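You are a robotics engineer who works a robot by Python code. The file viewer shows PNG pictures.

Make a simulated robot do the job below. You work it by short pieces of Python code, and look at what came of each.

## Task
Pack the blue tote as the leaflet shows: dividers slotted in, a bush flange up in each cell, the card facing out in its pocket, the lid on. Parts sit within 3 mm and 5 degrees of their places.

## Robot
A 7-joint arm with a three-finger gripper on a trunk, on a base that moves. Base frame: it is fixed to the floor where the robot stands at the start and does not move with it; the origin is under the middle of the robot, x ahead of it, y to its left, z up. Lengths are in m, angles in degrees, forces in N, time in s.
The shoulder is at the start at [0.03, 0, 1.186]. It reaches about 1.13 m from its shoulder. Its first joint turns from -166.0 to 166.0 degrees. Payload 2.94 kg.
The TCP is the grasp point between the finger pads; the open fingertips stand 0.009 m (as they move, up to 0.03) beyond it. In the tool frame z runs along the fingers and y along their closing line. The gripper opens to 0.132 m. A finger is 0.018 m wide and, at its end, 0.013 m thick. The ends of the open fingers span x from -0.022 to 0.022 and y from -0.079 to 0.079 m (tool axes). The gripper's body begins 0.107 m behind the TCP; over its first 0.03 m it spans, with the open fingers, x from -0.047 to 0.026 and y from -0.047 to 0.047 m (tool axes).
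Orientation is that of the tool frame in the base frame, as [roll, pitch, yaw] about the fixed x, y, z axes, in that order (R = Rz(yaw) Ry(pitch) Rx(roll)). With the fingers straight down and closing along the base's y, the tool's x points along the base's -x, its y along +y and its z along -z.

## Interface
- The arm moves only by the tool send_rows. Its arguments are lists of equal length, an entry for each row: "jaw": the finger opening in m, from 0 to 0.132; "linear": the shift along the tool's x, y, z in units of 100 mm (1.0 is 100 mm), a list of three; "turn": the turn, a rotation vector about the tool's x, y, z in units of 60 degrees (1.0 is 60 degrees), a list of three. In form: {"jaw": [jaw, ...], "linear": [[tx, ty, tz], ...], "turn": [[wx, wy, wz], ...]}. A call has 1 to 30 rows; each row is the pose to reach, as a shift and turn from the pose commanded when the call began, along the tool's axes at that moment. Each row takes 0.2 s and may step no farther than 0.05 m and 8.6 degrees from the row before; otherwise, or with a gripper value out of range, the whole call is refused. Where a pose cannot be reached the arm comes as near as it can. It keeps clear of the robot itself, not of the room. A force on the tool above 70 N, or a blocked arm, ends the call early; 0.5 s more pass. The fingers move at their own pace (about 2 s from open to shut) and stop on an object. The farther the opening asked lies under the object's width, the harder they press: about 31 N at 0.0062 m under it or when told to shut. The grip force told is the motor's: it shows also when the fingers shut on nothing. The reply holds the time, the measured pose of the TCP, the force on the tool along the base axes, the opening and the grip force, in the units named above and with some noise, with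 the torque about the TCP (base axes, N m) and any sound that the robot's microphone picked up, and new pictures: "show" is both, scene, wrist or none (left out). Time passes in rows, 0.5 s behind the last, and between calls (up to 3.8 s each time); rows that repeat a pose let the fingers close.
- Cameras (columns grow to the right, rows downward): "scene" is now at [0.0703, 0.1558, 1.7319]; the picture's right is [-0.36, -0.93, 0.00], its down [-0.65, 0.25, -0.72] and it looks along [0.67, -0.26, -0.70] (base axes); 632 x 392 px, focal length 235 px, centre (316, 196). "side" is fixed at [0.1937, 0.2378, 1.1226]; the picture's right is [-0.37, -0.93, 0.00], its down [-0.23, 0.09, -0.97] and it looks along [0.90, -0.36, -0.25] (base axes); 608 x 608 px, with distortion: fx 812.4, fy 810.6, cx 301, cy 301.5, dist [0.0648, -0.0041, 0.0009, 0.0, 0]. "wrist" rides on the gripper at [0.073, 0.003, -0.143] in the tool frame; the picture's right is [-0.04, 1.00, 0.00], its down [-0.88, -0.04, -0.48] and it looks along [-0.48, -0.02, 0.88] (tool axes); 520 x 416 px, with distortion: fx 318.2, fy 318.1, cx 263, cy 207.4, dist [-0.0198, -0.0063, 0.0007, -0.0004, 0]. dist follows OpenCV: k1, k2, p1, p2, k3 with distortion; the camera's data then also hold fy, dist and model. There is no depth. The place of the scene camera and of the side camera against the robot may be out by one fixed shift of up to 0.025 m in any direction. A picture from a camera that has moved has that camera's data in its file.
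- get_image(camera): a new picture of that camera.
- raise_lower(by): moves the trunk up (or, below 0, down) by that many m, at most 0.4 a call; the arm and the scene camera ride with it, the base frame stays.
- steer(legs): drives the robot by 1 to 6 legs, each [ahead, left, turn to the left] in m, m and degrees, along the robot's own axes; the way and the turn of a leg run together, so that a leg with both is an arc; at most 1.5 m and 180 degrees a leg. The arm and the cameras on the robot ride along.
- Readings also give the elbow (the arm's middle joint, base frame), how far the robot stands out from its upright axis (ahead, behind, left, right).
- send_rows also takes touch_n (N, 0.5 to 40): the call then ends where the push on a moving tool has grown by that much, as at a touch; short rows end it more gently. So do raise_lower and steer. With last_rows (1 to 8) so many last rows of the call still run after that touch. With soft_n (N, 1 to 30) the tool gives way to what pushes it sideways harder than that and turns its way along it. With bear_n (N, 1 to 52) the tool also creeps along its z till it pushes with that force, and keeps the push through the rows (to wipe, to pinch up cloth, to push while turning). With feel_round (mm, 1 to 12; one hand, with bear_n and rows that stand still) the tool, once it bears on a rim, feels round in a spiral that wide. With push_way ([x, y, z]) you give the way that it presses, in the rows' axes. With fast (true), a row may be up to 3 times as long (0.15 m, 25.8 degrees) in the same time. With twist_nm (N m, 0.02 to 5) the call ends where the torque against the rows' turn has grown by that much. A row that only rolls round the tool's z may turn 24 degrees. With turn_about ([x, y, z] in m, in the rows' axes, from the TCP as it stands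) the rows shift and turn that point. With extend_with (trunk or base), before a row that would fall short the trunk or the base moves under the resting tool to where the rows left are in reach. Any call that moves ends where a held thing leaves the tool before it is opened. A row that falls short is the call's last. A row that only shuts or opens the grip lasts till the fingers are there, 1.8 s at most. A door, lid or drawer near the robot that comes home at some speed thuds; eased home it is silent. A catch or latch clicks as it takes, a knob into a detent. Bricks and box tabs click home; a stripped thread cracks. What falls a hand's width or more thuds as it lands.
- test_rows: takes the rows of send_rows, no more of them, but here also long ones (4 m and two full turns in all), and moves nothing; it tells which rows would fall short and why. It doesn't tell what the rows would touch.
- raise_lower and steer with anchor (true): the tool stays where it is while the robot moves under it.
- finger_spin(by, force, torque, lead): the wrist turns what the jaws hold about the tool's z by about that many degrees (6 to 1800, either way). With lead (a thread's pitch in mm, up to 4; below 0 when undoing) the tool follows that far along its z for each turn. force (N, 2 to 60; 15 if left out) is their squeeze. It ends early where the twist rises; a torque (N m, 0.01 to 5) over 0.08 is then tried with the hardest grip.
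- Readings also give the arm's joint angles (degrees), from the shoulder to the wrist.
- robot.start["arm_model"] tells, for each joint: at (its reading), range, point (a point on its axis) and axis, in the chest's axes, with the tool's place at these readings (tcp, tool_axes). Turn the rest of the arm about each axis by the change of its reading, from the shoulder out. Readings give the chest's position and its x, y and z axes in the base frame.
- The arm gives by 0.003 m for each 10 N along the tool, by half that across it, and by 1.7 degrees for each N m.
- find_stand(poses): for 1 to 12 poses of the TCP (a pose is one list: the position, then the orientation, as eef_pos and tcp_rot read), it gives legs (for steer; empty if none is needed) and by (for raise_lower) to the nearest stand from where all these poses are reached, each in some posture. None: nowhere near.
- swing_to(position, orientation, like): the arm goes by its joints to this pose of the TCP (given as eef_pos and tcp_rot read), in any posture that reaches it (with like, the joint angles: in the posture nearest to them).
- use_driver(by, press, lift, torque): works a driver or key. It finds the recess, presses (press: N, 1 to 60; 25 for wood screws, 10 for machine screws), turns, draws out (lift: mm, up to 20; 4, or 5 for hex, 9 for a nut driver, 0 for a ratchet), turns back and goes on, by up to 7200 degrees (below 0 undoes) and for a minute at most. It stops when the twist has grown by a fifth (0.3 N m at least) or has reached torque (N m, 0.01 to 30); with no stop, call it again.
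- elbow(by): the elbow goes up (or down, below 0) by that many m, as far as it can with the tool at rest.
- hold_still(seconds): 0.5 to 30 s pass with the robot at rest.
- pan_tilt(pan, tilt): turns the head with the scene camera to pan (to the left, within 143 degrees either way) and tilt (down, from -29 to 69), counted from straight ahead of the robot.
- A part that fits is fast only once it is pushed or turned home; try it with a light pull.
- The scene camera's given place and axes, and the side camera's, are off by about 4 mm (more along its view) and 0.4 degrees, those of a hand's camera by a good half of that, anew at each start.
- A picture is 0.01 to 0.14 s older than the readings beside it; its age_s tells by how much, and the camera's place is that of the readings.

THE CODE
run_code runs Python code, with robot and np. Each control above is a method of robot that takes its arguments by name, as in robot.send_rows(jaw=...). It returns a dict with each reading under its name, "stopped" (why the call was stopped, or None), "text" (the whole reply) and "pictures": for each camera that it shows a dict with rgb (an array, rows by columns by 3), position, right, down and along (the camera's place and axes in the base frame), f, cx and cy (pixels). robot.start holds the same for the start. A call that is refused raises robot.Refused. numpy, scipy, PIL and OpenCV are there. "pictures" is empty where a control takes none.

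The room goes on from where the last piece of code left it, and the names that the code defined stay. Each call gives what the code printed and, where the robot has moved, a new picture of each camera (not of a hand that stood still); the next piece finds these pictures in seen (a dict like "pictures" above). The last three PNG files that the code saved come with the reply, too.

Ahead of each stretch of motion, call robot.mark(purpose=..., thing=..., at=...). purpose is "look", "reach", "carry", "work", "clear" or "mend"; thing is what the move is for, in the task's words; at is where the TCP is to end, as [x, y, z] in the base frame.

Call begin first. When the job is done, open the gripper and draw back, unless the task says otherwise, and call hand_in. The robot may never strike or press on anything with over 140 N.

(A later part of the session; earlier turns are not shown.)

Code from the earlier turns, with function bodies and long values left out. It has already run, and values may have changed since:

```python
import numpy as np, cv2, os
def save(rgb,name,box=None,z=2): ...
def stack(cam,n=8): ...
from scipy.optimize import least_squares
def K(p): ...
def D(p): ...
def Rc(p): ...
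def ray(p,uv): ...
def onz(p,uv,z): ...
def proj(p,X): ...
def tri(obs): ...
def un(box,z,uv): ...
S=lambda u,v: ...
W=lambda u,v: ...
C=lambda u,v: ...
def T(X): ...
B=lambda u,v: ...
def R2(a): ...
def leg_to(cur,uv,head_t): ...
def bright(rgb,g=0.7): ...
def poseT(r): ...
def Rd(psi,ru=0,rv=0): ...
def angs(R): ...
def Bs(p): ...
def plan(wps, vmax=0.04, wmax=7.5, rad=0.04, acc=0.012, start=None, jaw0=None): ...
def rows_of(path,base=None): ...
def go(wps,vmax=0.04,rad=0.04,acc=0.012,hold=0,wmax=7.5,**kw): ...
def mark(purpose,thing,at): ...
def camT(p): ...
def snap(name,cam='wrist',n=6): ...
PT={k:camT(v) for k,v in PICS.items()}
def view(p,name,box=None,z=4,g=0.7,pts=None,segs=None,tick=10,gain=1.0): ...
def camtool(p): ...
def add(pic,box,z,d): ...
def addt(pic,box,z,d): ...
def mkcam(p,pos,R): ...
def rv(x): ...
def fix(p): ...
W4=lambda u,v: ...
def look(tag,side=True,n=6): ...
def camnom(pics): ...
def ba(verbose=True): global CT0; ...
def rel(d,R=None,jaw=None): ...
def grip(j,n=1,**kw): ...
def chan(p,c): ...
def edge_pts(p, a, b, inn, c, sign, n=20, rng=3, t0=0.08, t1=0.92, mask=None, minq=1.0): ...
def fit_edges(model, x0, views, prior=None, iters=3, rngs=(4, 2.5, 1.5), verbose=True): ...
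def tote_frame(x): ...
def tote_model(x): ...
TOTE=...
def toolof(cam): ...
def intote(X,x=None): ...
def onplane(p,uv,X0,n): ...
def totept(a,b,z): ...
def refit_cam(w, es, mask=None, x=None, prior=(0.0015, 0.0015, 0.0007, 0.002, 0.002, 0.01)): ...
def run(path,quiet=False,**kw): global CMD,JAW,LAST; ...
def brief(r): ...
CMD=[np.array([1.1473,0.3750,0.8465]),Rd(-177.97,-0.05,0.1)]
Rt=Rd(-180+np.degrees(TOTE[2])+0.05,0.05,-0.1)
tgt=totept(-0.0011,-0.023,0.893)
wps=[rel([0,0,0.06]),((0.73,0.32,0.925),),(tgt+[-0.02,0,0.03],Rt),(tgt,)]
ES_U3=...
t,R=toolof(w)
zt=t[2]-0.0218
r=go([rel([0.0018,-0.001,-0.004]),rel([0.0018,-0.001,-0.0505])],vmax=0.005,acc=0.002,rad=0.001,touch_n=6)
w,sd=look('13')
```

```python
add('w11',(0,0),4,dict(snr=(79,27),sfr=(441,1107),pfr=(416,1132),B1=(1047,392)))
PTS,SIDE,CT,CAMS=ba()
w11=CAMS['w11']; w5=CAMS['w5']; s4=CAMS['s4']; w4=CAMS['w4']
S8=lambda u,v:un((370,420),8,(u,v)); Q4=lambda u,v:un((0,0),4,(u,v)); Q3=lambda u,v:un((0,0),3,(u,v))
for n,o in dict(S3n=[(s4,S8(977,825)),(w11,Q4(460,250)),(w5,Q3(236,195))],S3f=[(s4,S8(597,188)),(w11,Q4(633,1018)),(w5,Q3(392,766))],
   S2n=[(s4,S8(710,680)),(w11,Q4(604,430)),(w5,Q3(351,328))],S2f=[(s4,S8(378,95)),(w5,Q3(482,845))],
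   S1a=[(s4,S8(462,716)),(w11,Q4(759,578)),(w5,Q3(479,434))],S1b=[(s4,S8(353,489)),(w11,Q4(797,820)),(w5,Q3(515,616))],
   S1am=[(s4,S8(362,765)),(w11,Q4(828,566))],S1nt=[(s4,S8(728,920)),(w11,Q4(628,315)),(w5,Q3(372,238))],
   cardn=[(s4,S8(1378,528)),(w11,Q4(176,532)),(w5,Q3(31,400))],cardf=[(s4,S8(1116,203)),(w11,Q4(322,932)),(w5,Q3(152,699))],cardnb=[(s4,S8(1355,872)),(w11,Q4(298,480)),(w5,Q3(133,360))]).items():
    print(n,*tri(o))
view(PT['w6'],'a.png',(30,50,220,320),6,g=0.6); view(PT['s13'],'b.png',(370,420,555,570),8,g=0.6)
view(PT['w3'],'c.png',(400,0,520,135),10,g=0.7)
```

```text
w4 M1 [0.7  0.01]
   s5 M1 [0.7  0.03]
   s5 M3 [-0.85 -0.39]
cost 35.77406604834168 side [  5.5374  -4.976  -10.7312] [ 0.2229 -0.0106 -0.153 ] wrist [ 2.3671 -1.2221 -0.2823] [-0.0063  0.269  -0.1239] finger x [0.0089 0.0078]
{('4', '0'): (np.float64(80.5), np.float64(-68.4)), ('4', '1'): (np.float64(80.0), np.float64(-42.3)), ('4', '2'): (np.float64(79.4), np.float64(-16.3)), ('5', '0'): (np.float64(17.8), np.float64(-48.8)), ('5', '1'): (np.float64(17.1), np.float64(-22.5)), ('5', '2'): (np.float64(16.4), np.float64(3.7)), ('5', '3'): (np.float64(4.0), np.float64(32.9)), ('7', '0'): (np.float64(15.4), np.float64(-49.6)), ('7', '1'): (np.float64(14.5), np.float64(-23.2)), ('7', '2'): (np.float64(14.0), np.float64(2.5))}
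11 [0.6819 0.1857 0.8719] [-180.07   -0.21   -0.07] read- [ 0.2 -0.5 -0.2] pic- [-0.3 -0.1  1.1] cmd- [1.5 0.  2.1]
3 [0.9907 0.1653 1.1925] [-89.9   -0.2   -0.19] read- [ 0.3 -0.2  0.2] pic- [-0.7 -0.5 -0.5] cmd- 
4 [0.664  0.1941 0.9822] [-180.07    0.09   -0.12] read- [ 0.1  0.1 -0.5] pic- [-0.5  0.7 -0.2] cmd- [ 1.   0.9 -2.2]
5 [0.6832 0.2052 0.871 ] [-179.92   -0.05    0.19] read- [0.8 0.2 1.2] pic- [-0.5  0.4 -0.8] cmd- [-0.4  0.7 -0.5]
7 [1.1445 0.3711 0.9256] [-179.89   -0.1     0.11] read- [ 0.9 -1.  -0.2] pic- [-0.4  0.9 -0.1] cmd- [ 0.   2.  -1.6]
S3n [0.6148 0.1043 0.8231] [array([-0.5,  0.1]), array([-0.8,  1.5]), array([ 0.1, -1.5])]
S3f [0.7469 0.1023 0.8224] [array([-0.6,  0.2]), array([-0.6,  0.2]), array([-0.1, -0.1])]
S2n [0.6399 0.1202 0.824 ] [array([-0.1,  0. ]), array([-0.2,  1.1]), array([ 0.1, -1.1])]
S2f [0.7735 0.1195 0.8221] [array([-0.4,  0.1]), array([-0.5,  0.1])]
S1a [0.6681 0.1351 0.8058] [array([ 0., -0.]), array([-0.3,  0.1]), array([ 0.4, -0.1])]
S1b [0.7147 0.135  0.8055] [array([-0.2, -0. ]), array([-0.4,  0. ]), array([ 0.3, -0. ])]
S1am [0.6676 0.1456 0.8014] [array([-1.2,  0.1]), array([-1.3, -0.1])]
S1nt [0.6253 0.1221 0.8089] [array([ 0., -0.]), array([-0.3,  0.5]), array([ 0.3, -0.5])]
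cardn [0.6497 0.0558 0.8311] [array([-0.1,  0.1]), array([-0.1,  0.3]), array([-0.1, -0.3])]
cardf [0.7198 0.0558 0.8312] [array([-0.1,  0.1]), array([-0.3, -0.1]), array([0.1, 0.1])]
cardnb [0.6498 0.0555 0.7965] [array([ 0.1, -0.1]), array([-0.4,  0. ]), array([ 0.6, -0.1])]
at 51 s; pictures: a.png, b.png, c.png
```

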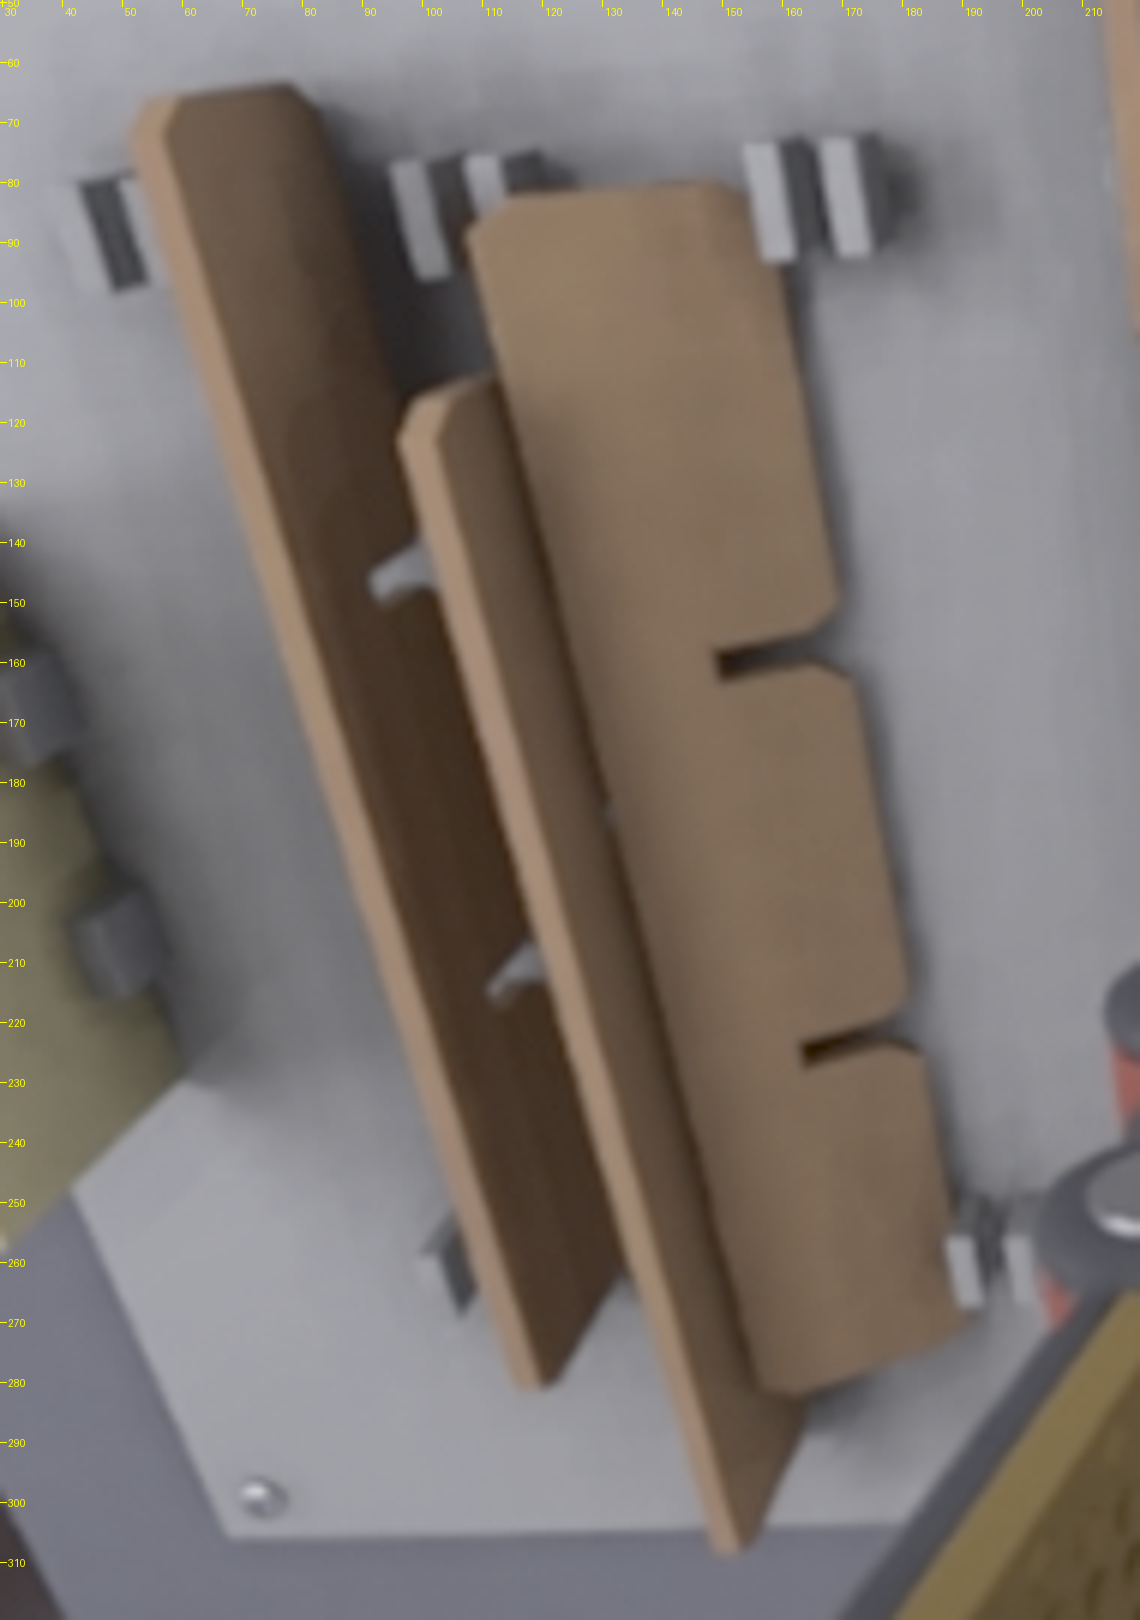

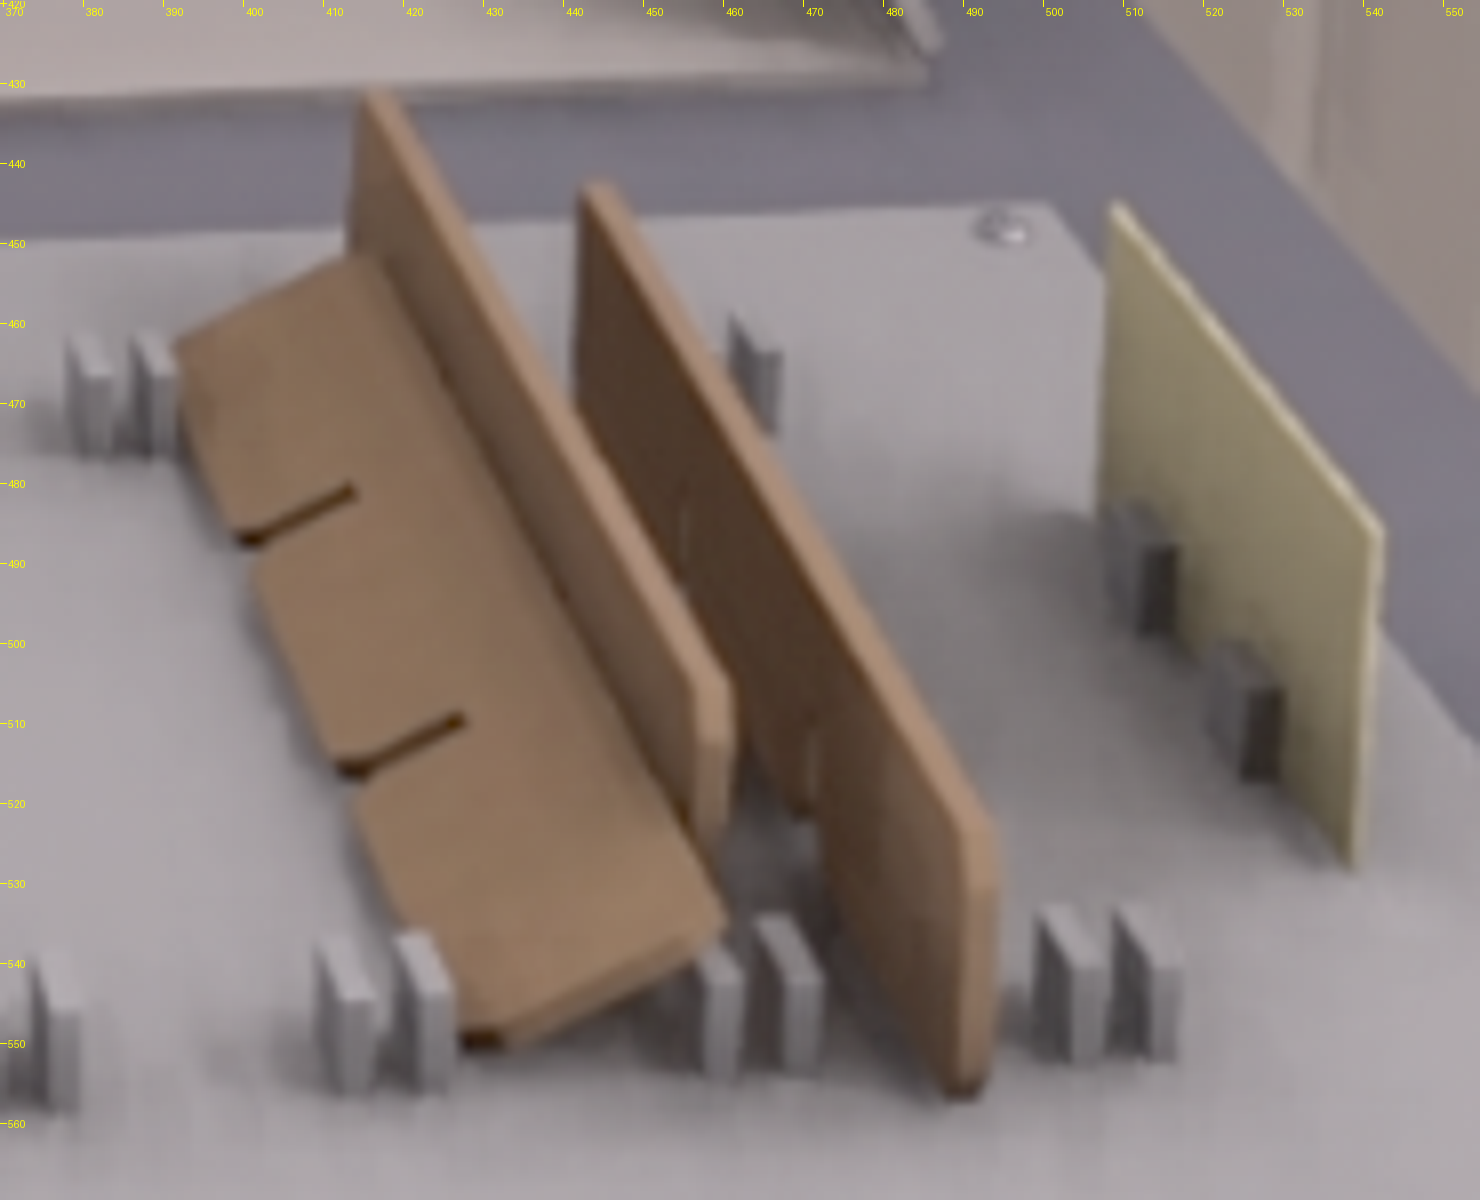

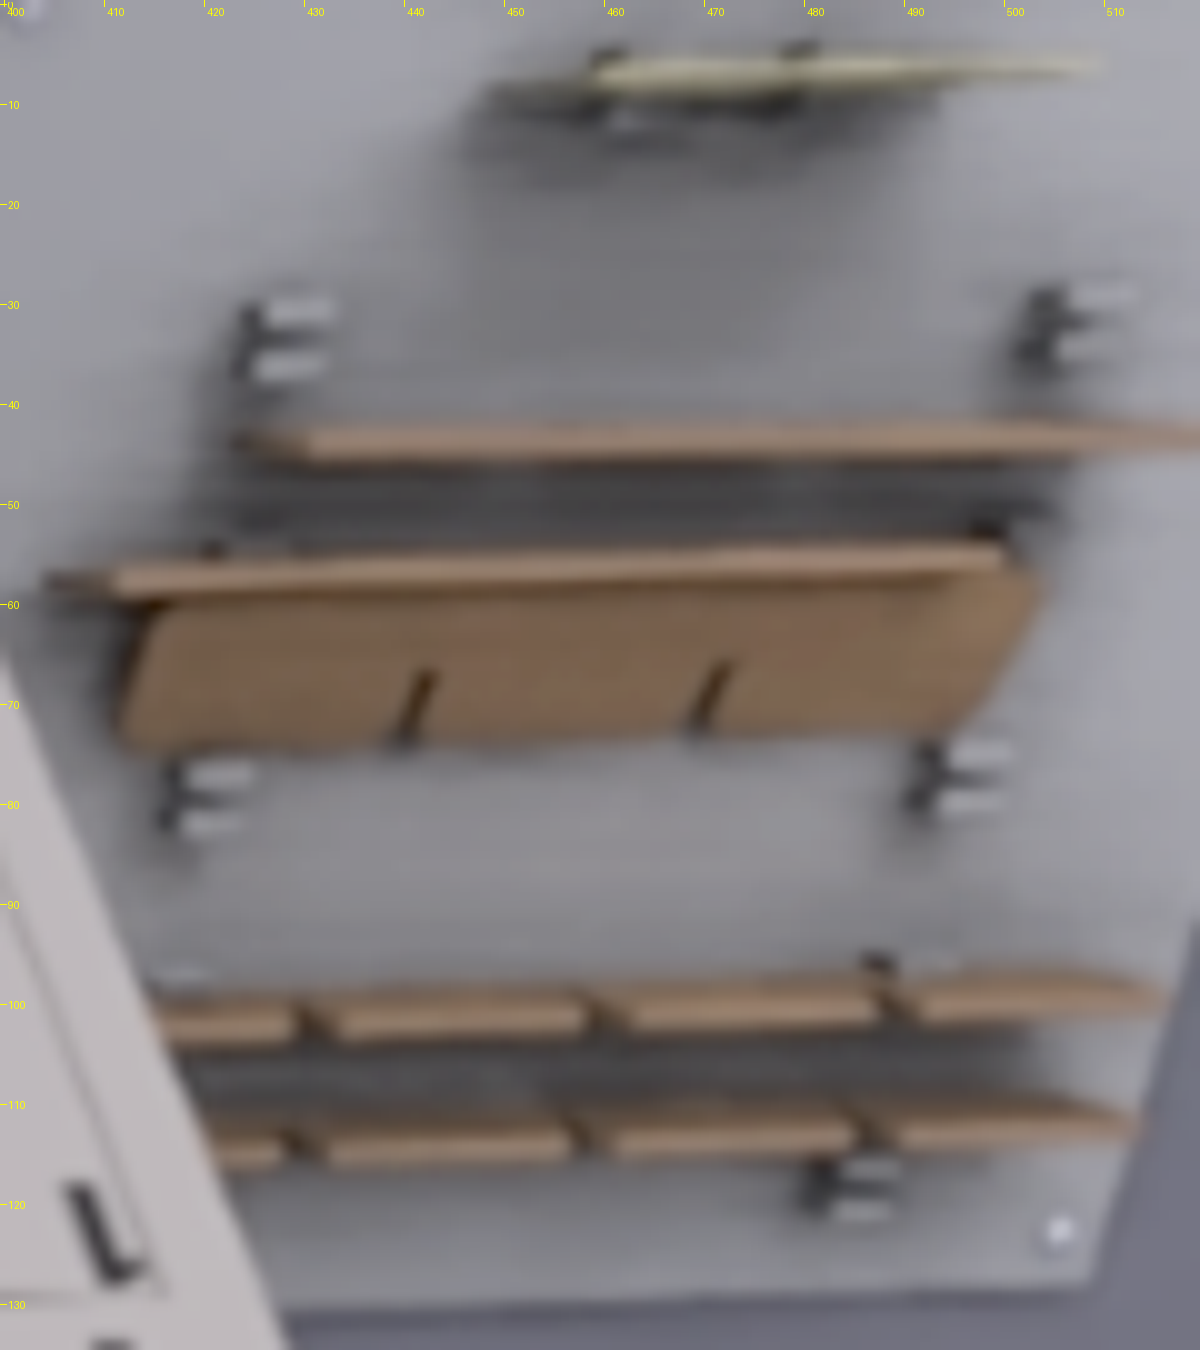

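```python
mark('clear','second long divider',CMD[0]+[0,0,0.05])
grip(0.012,1,quiet=True)
mark('reach','short divider',(0.7063,0.1199,0.848))
O=np.array([-0.0005,-0.0002,-0.0018])
wps=[rel([0,0,0.065]),((0.76,0.30,0.915),),((0.7063,0.13,0.90),Rd(-180.4,0,0.1),0.005),(np.array([0.7063,0.1199,0.864])-O,)]
run(plan(wps,rad=0.05))
w,sd=look('14')
view(sd,'a.png',(390,400,520,570),9); view(w,'b.png',(160,0,370,300),5,tick=10)
```

```text
t 57.1 stop  P [0.7071 0.1201 0.8637] ang [-180.5   -0.1   -0.1] F [0.2 0.4 0. ] M [-0.03  0.02  0.01] w 0.0059 gf 0.0 q [-35.0, 30.4, 44.4, 87.7, -0.2, 17.4, 125.6]
   meas-cmd mm [ 0.3 -0.  -2.1] deg [-0.1 -0.2 -0.1]
cam-derived tool [0.7083 0.1206 0.8618] [-180.33   -0.16   -0.14]  minus cmd [ 1.5  0.5 -4. ]
at 57 s; pictures: scene, wrist, side, a.png, b.png
```

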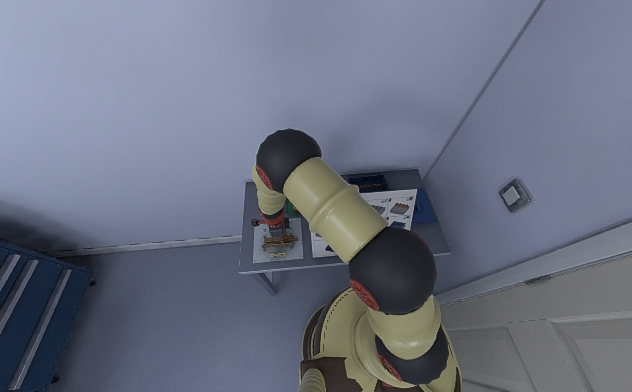

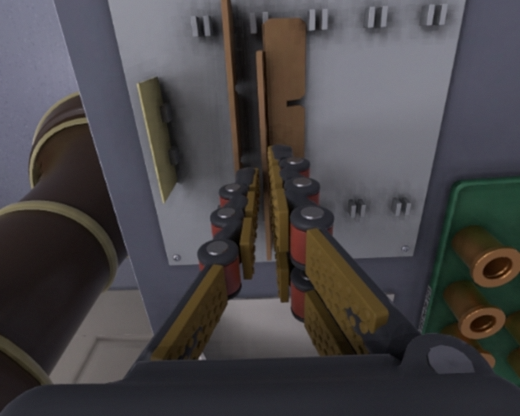

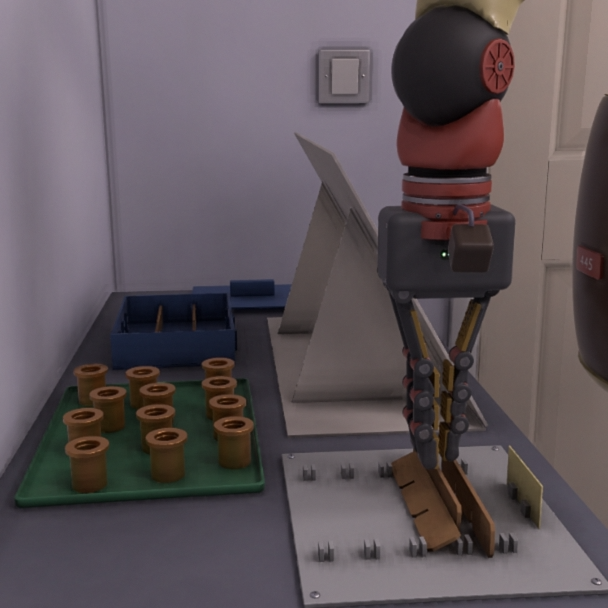

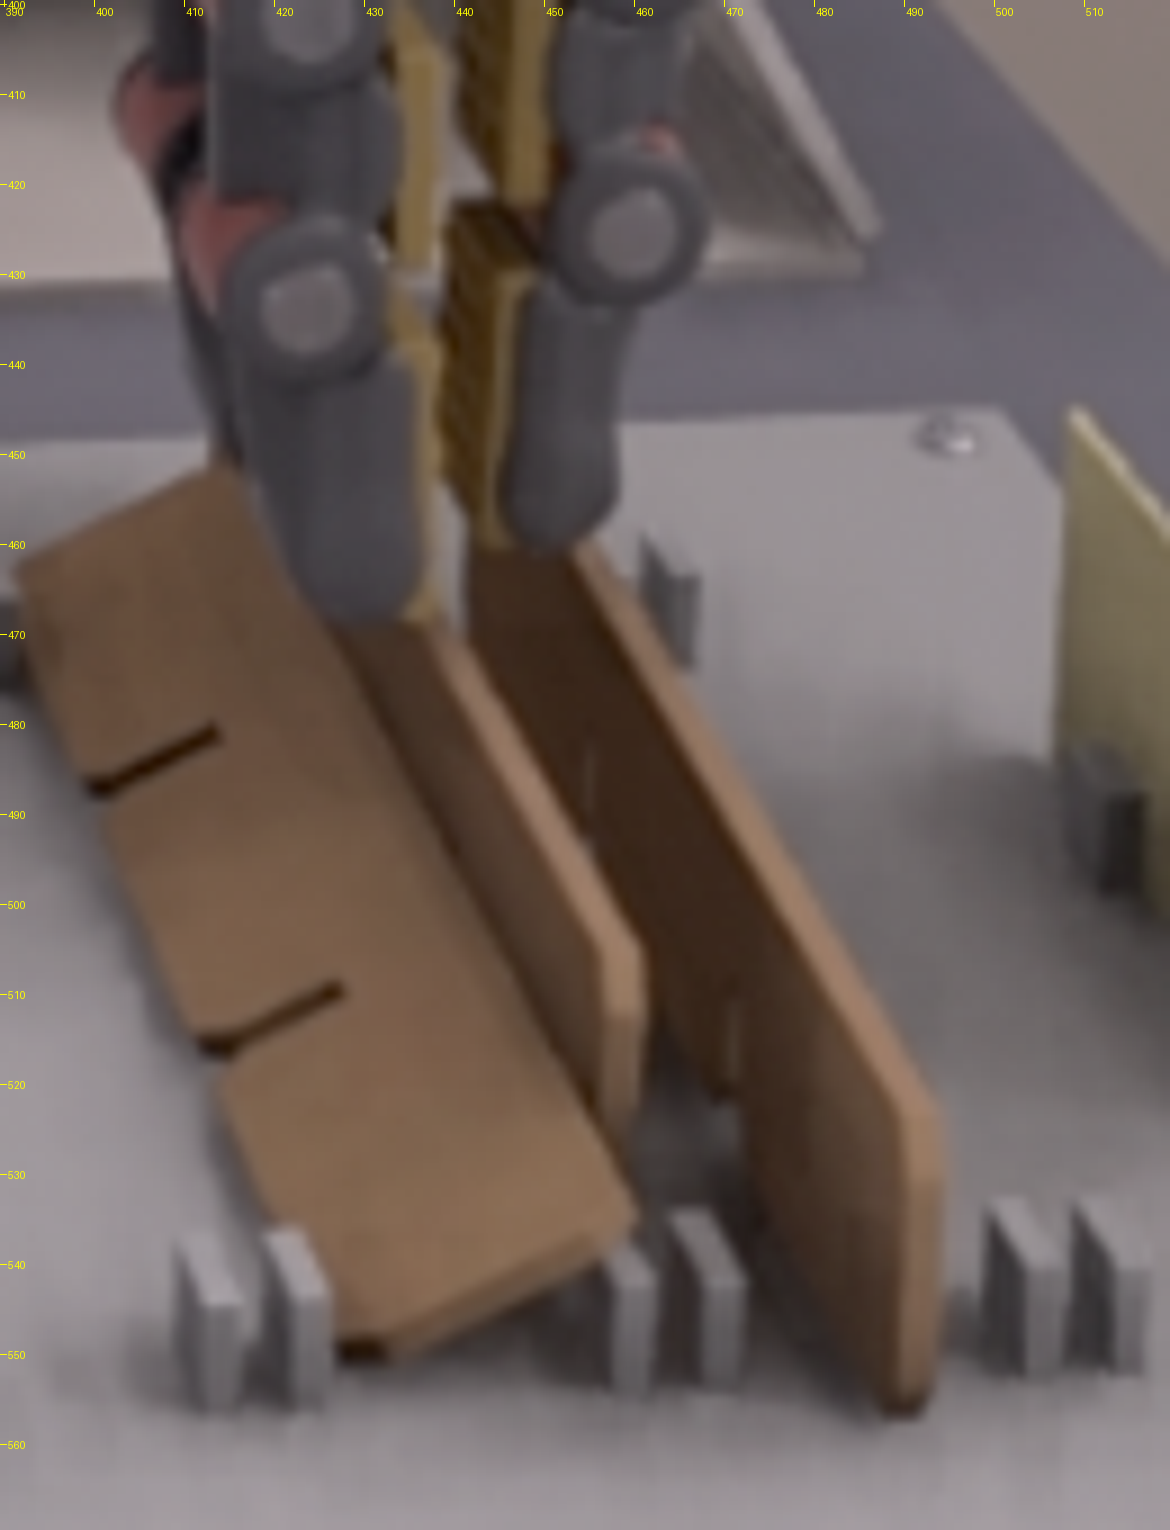

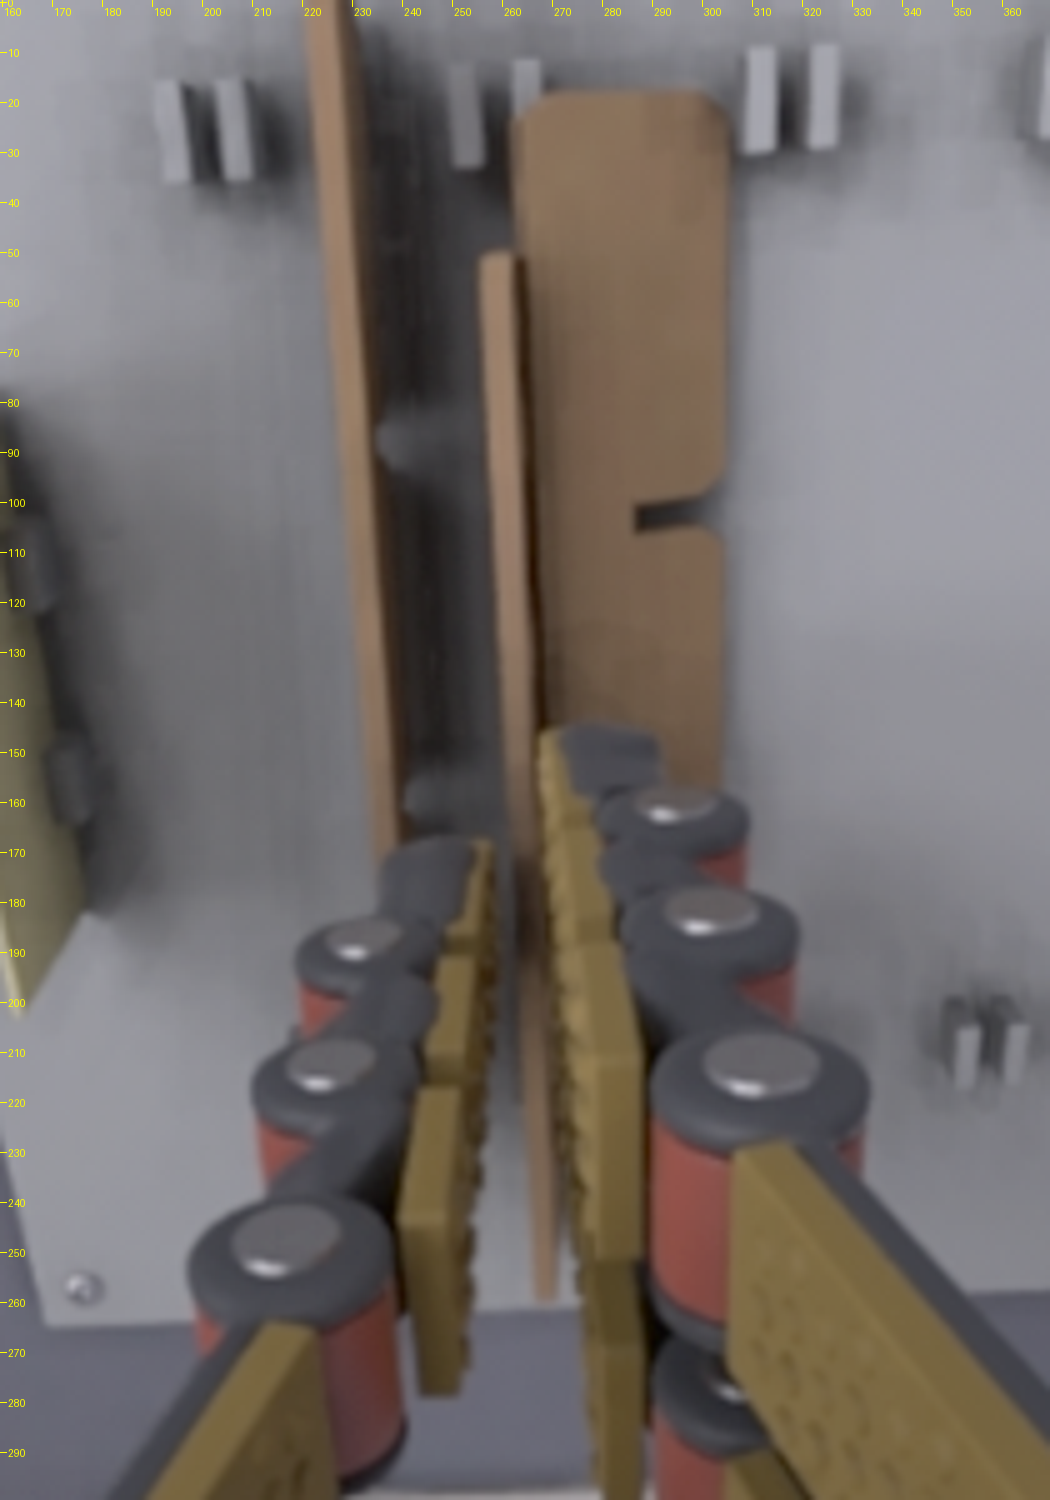

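```python
add('w14',(160,0),5,dict(sfr=(84,1288),pfr=(45,1326),S1a=(634,521)))
add('w11',(0,0),4,dict(S1a=(759,578))); add('s4',(370,420),8,dict(S1a=(462,716)))
def pnp(w,named,prior=(.001,.001,.001,.002,.002,.002)):
    o=w['position']; R0=Rc(w)
    def res(d):
        c=mkcam(w,o+d[:3],rv(d[3:])@R0); return np.r_[np.concatenate([(proj(c,X)[0]-uv)/0.4 for X,uv in named]),d/np.array(prior)]
    so=least_squares(res,np.zeros(6),x_scale=1e-3); d=so.x; print('pnp shift',(d[:3]*1e3).round(1),np.degrees(d[3:]).round(2),'res',(so.fun[:-6]*.4).round(1))
    return mkcam(w,o+d[:3],rv(d[3:])@R0)
w=pnp(fix(PT['w14']),[(PTS['sfr'],un((160,0),5,(84,1288))),(PTS['pfr'],un((160,0),5,(45,1326))),(np.array([0.6681,0.1351,0.8058]),un((160,0),5,(634,521))),(PTS['sfl'],(405,249)),(PTS['pfl'],(413.5,256))])
t,R=toolof(w); print(t,angs(R))
for n,uv,dz in(('S2n',(259.1,50),-0.002),('S2',(261.3,100),0),('S2',(262.9,140),0),('S2f',(268.7,259.5),0),('S3',(223.5,10),0),('S3',(229.5,100),0),('S3',(235.5,165),0)):
    X=onz(w,uv,0.824+dz); print(n,X,(R.T@(X-t)*1e3).round(1))
for n,uv,xx in(('Mpad',(258.3,170),0.008),('Mback',(235.5,176),0.008),('Ppad',(267.4,147),0.021)):
    X=onplane(w,uv,t+R[:,0]*xx,R[:,0]); print(n,(R.T@(X-t)*1e3).round(1))
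```

```text
pnp shift [-0.8 -0.5  0.4] [-0.18  0.01 -0.08] res [-0.1  0.4 -0.2  0.3  0.5 -0.3  0.3 -0.2 -0.8 -0.1]
[0.7075 0.1194 0.8622] [-180.4026   -0.3454   -0.1293]
S2n [0.6373 0.1201 0.822 ] [70.4  0.4 40. ]
S2 [0.6622 0.1199 0.824 ] [45.4  0.4 38.1]
S2 [0.6849 0.1197 0.824 ] [22.8  0.3 38.1]
S2f [0.772  0.1196 0.824 ] [-64.4   0.8  38.3]
S3 [0.6185 0.1036 0.824 ] [ 89.  -16.2  38.1]
S3 [0.6614 0.1024 0.824 ] [ 46.1 -17.1  38.2]
S3 [0.6996 0.1023 0.824 ] [  7.9 -17.   38.3]
Mpad [ 8.  -2.9 28.3]
Mback [  8.  -15.6  20.6]
Ppad [21.   2.8 30. ]
at 57 s; pictures: none, as the robot has not moved
```

```python
r=go([rel([-0.0012,0.0006,-0.002]),rel([-0.0012,0.0006,-0.0142])],vmax=0.003,acc=0.002,rad=0.001,touch_n=2.5)
if not r['stopped']: r=grip(0.0,2)
w,sd=look('15')
view(sd,'a.png',(390,400,520,570),9); view(w,'b.png',(160,0,370,300),5,tick=10)
```

```text
t 58.8 stop  P [0.7063 0.1199 0.85  ] ang [-180.5   -0.1   -0.1] F [-0.1  0.2  0.3] M [ 0.01  0.02 -0.03] w 0.0059 gf 0.0 q [-35.1, 32.1, 44.7, 86.5, -0.2, 16.6, 125.8]
   meas-cmd mm [ 0.7 -0.8 -1.6] deg [-0.1 -0.2 -0.1]
t 60.3 stop  P [0.7063 0.12   0.8502] ang [-180.4   -0.1   -0.1] F [-0.8  0.8  0.1] M [0.03 0.03 0.03] w 0.0025 gf 28.0 q [-35.1, 32.1, 44.7, 86.5, -0.3, 16.6, 125.9]
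    ['mean force: [-0.02, 0.62, -0.35]']
   meas-cmd mm [ 0.7 -0.7 -1.4] deg [-0.1 -0.2  0. ]
cam-derived tool [0.7064 0.1193 0.8495] [-180.36   -0.1    -0.24]  minus cmd [ 0.8 -1.4 -2.1]
at 60 s; pictures: scene, wrist, side, a.png, b.png
```

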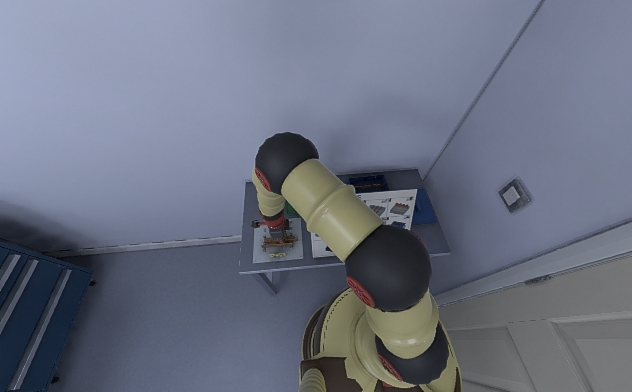

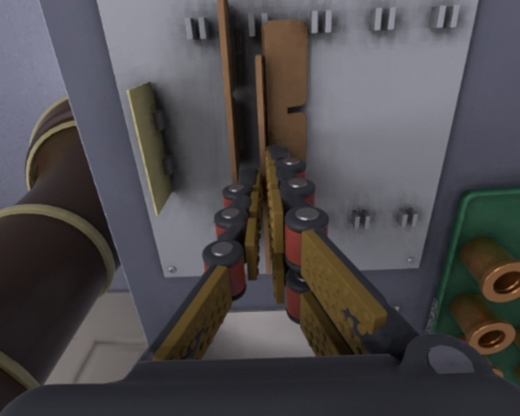

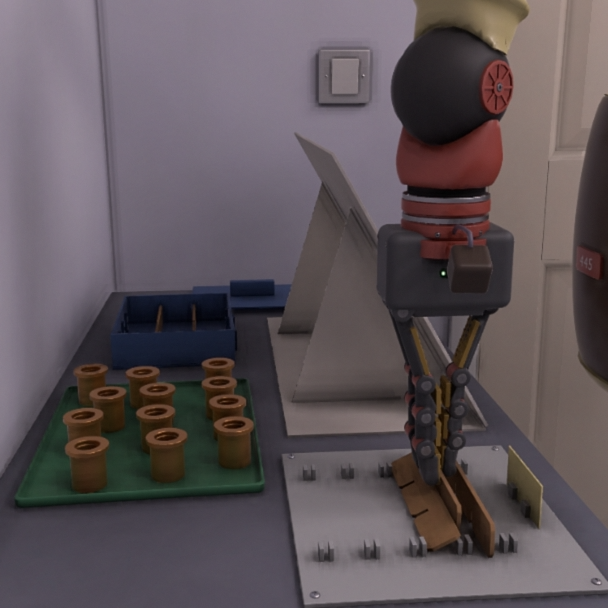

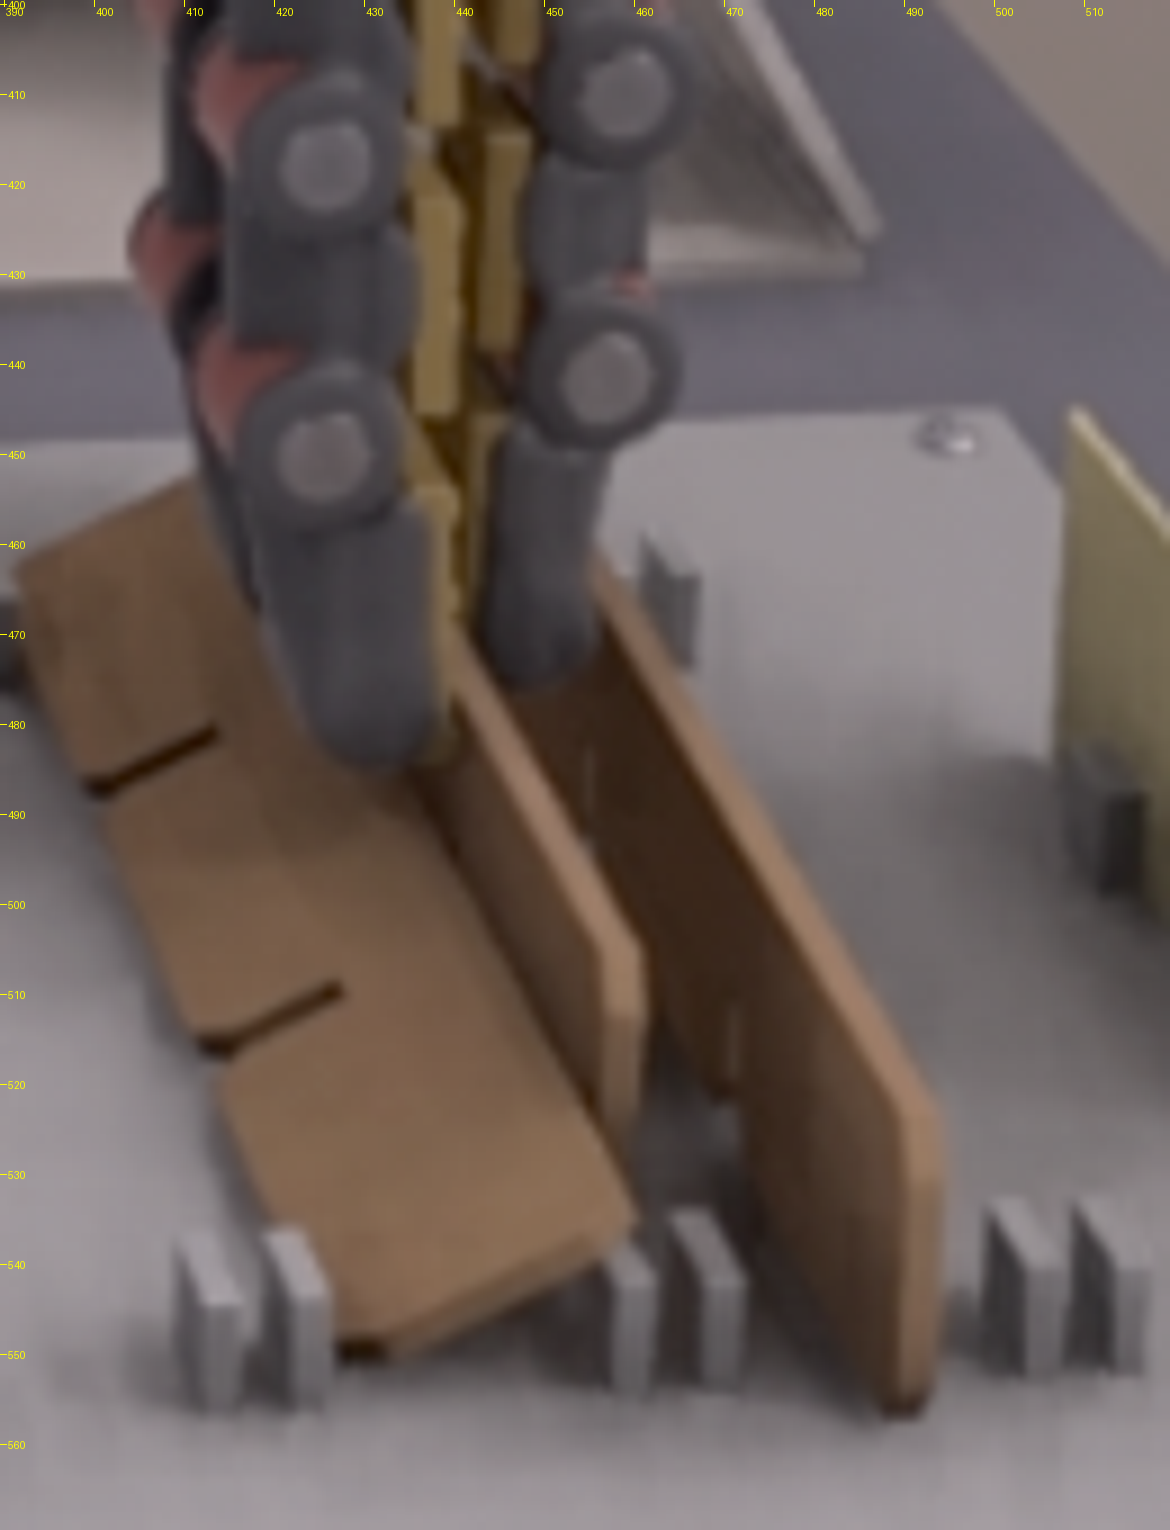

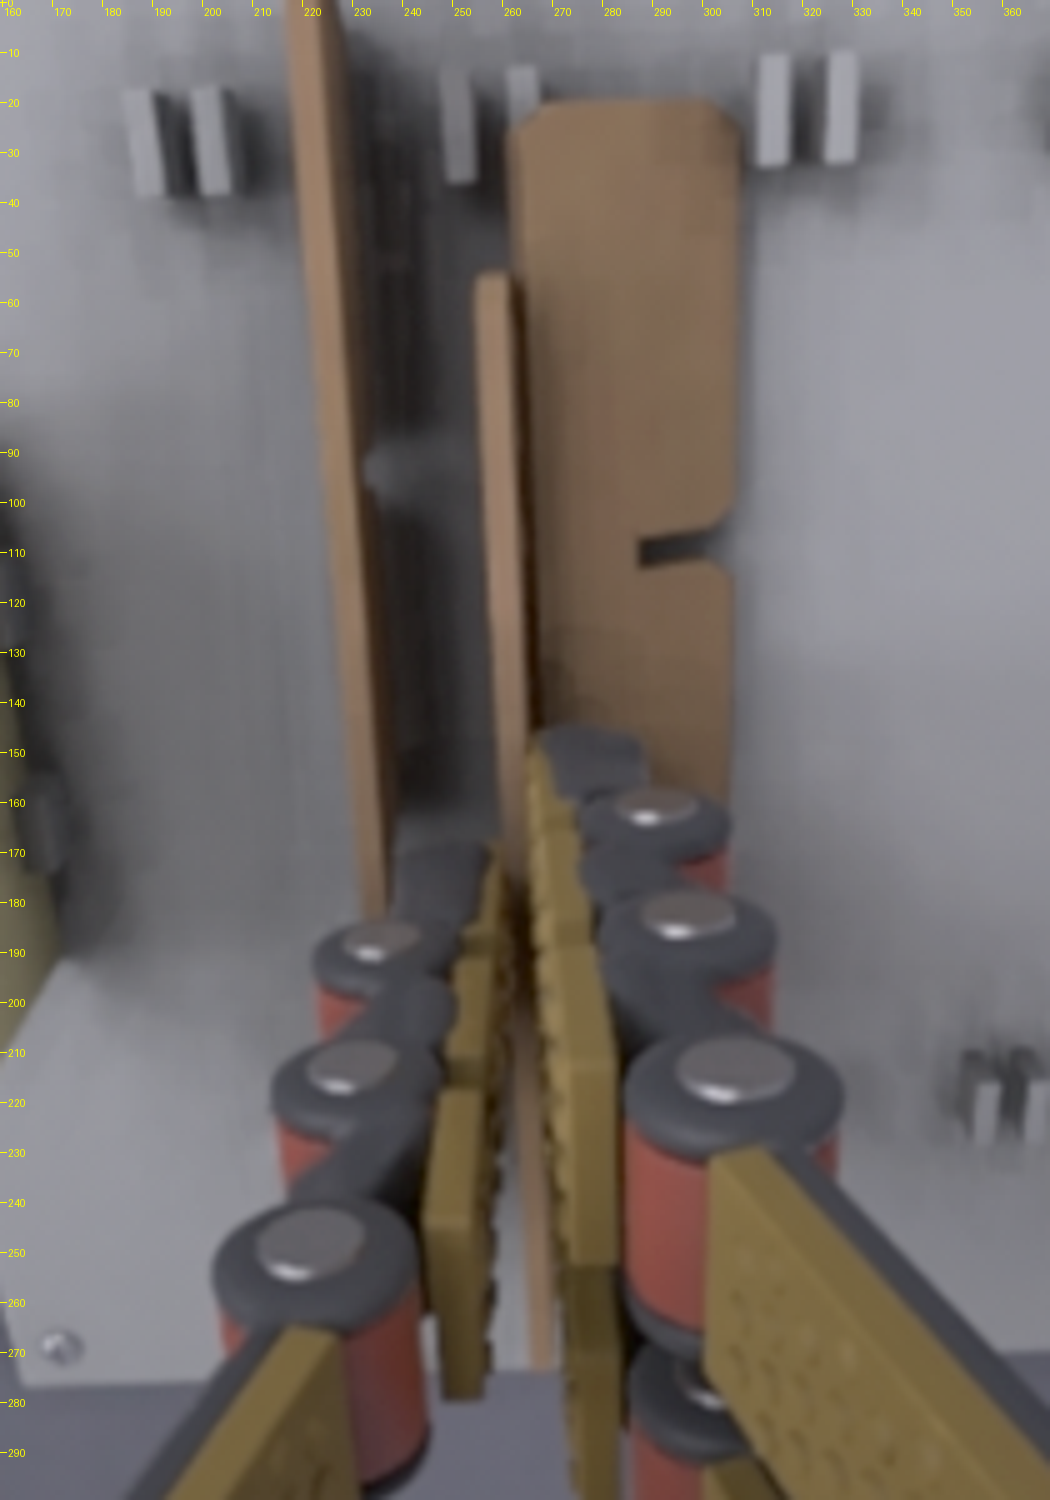

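```python
PITCH=0.0463
yaw=np.degrees(TOTE[2])
mark('carry','short divider',totept(PITCH,0,0.857))
tgt=totept(PITCH,0,0.896)
p1=plan([rel([0,0,0.03])],vmax=0.008,acc=0.003)[:-1]
wps=[rel([0,0,0.075]),((0.74,0.32,0.935),Rd(-165)),(tgt+[-0.03,0,0.035],Rd(-90+yaw)),(tgt,)]
path=p1+plan(wps,rad=0.05,start=p1[-1][:2]); print(len(path))
run(path)
w,sd=look('16')
view(w,'a.png',None,3,g=0.5,segs=[v[:2] for v in tote_model(TOTE).values()],tick=20); view(sd,'b.png',(95,250,250,380),8,g=0.5)
```

```text
26
t 66.6 stop  P [1.1947 0.3532 0.8965] ang [-88.1   -0.29  -0.41] F [-0.4  0.3  1.1] M [-0.   -0.02  0.03] w 0.0025 gf 28.0 q [16.7, 45.7, 31.0, 65.9, -0.6, 37.1, -18.1]
   meas-cmd mm [-0.1 -0.   0.5] deg [-0.29 -0.41  0.01]
cam-derived tool [1.1955 0.3543 0.8976] [-88.02  -0.16  -0.36]  minus cmd [0.6 1.1 1.6]
at 67 s; pictures: scene, wrist, side, a.png, b.png
```

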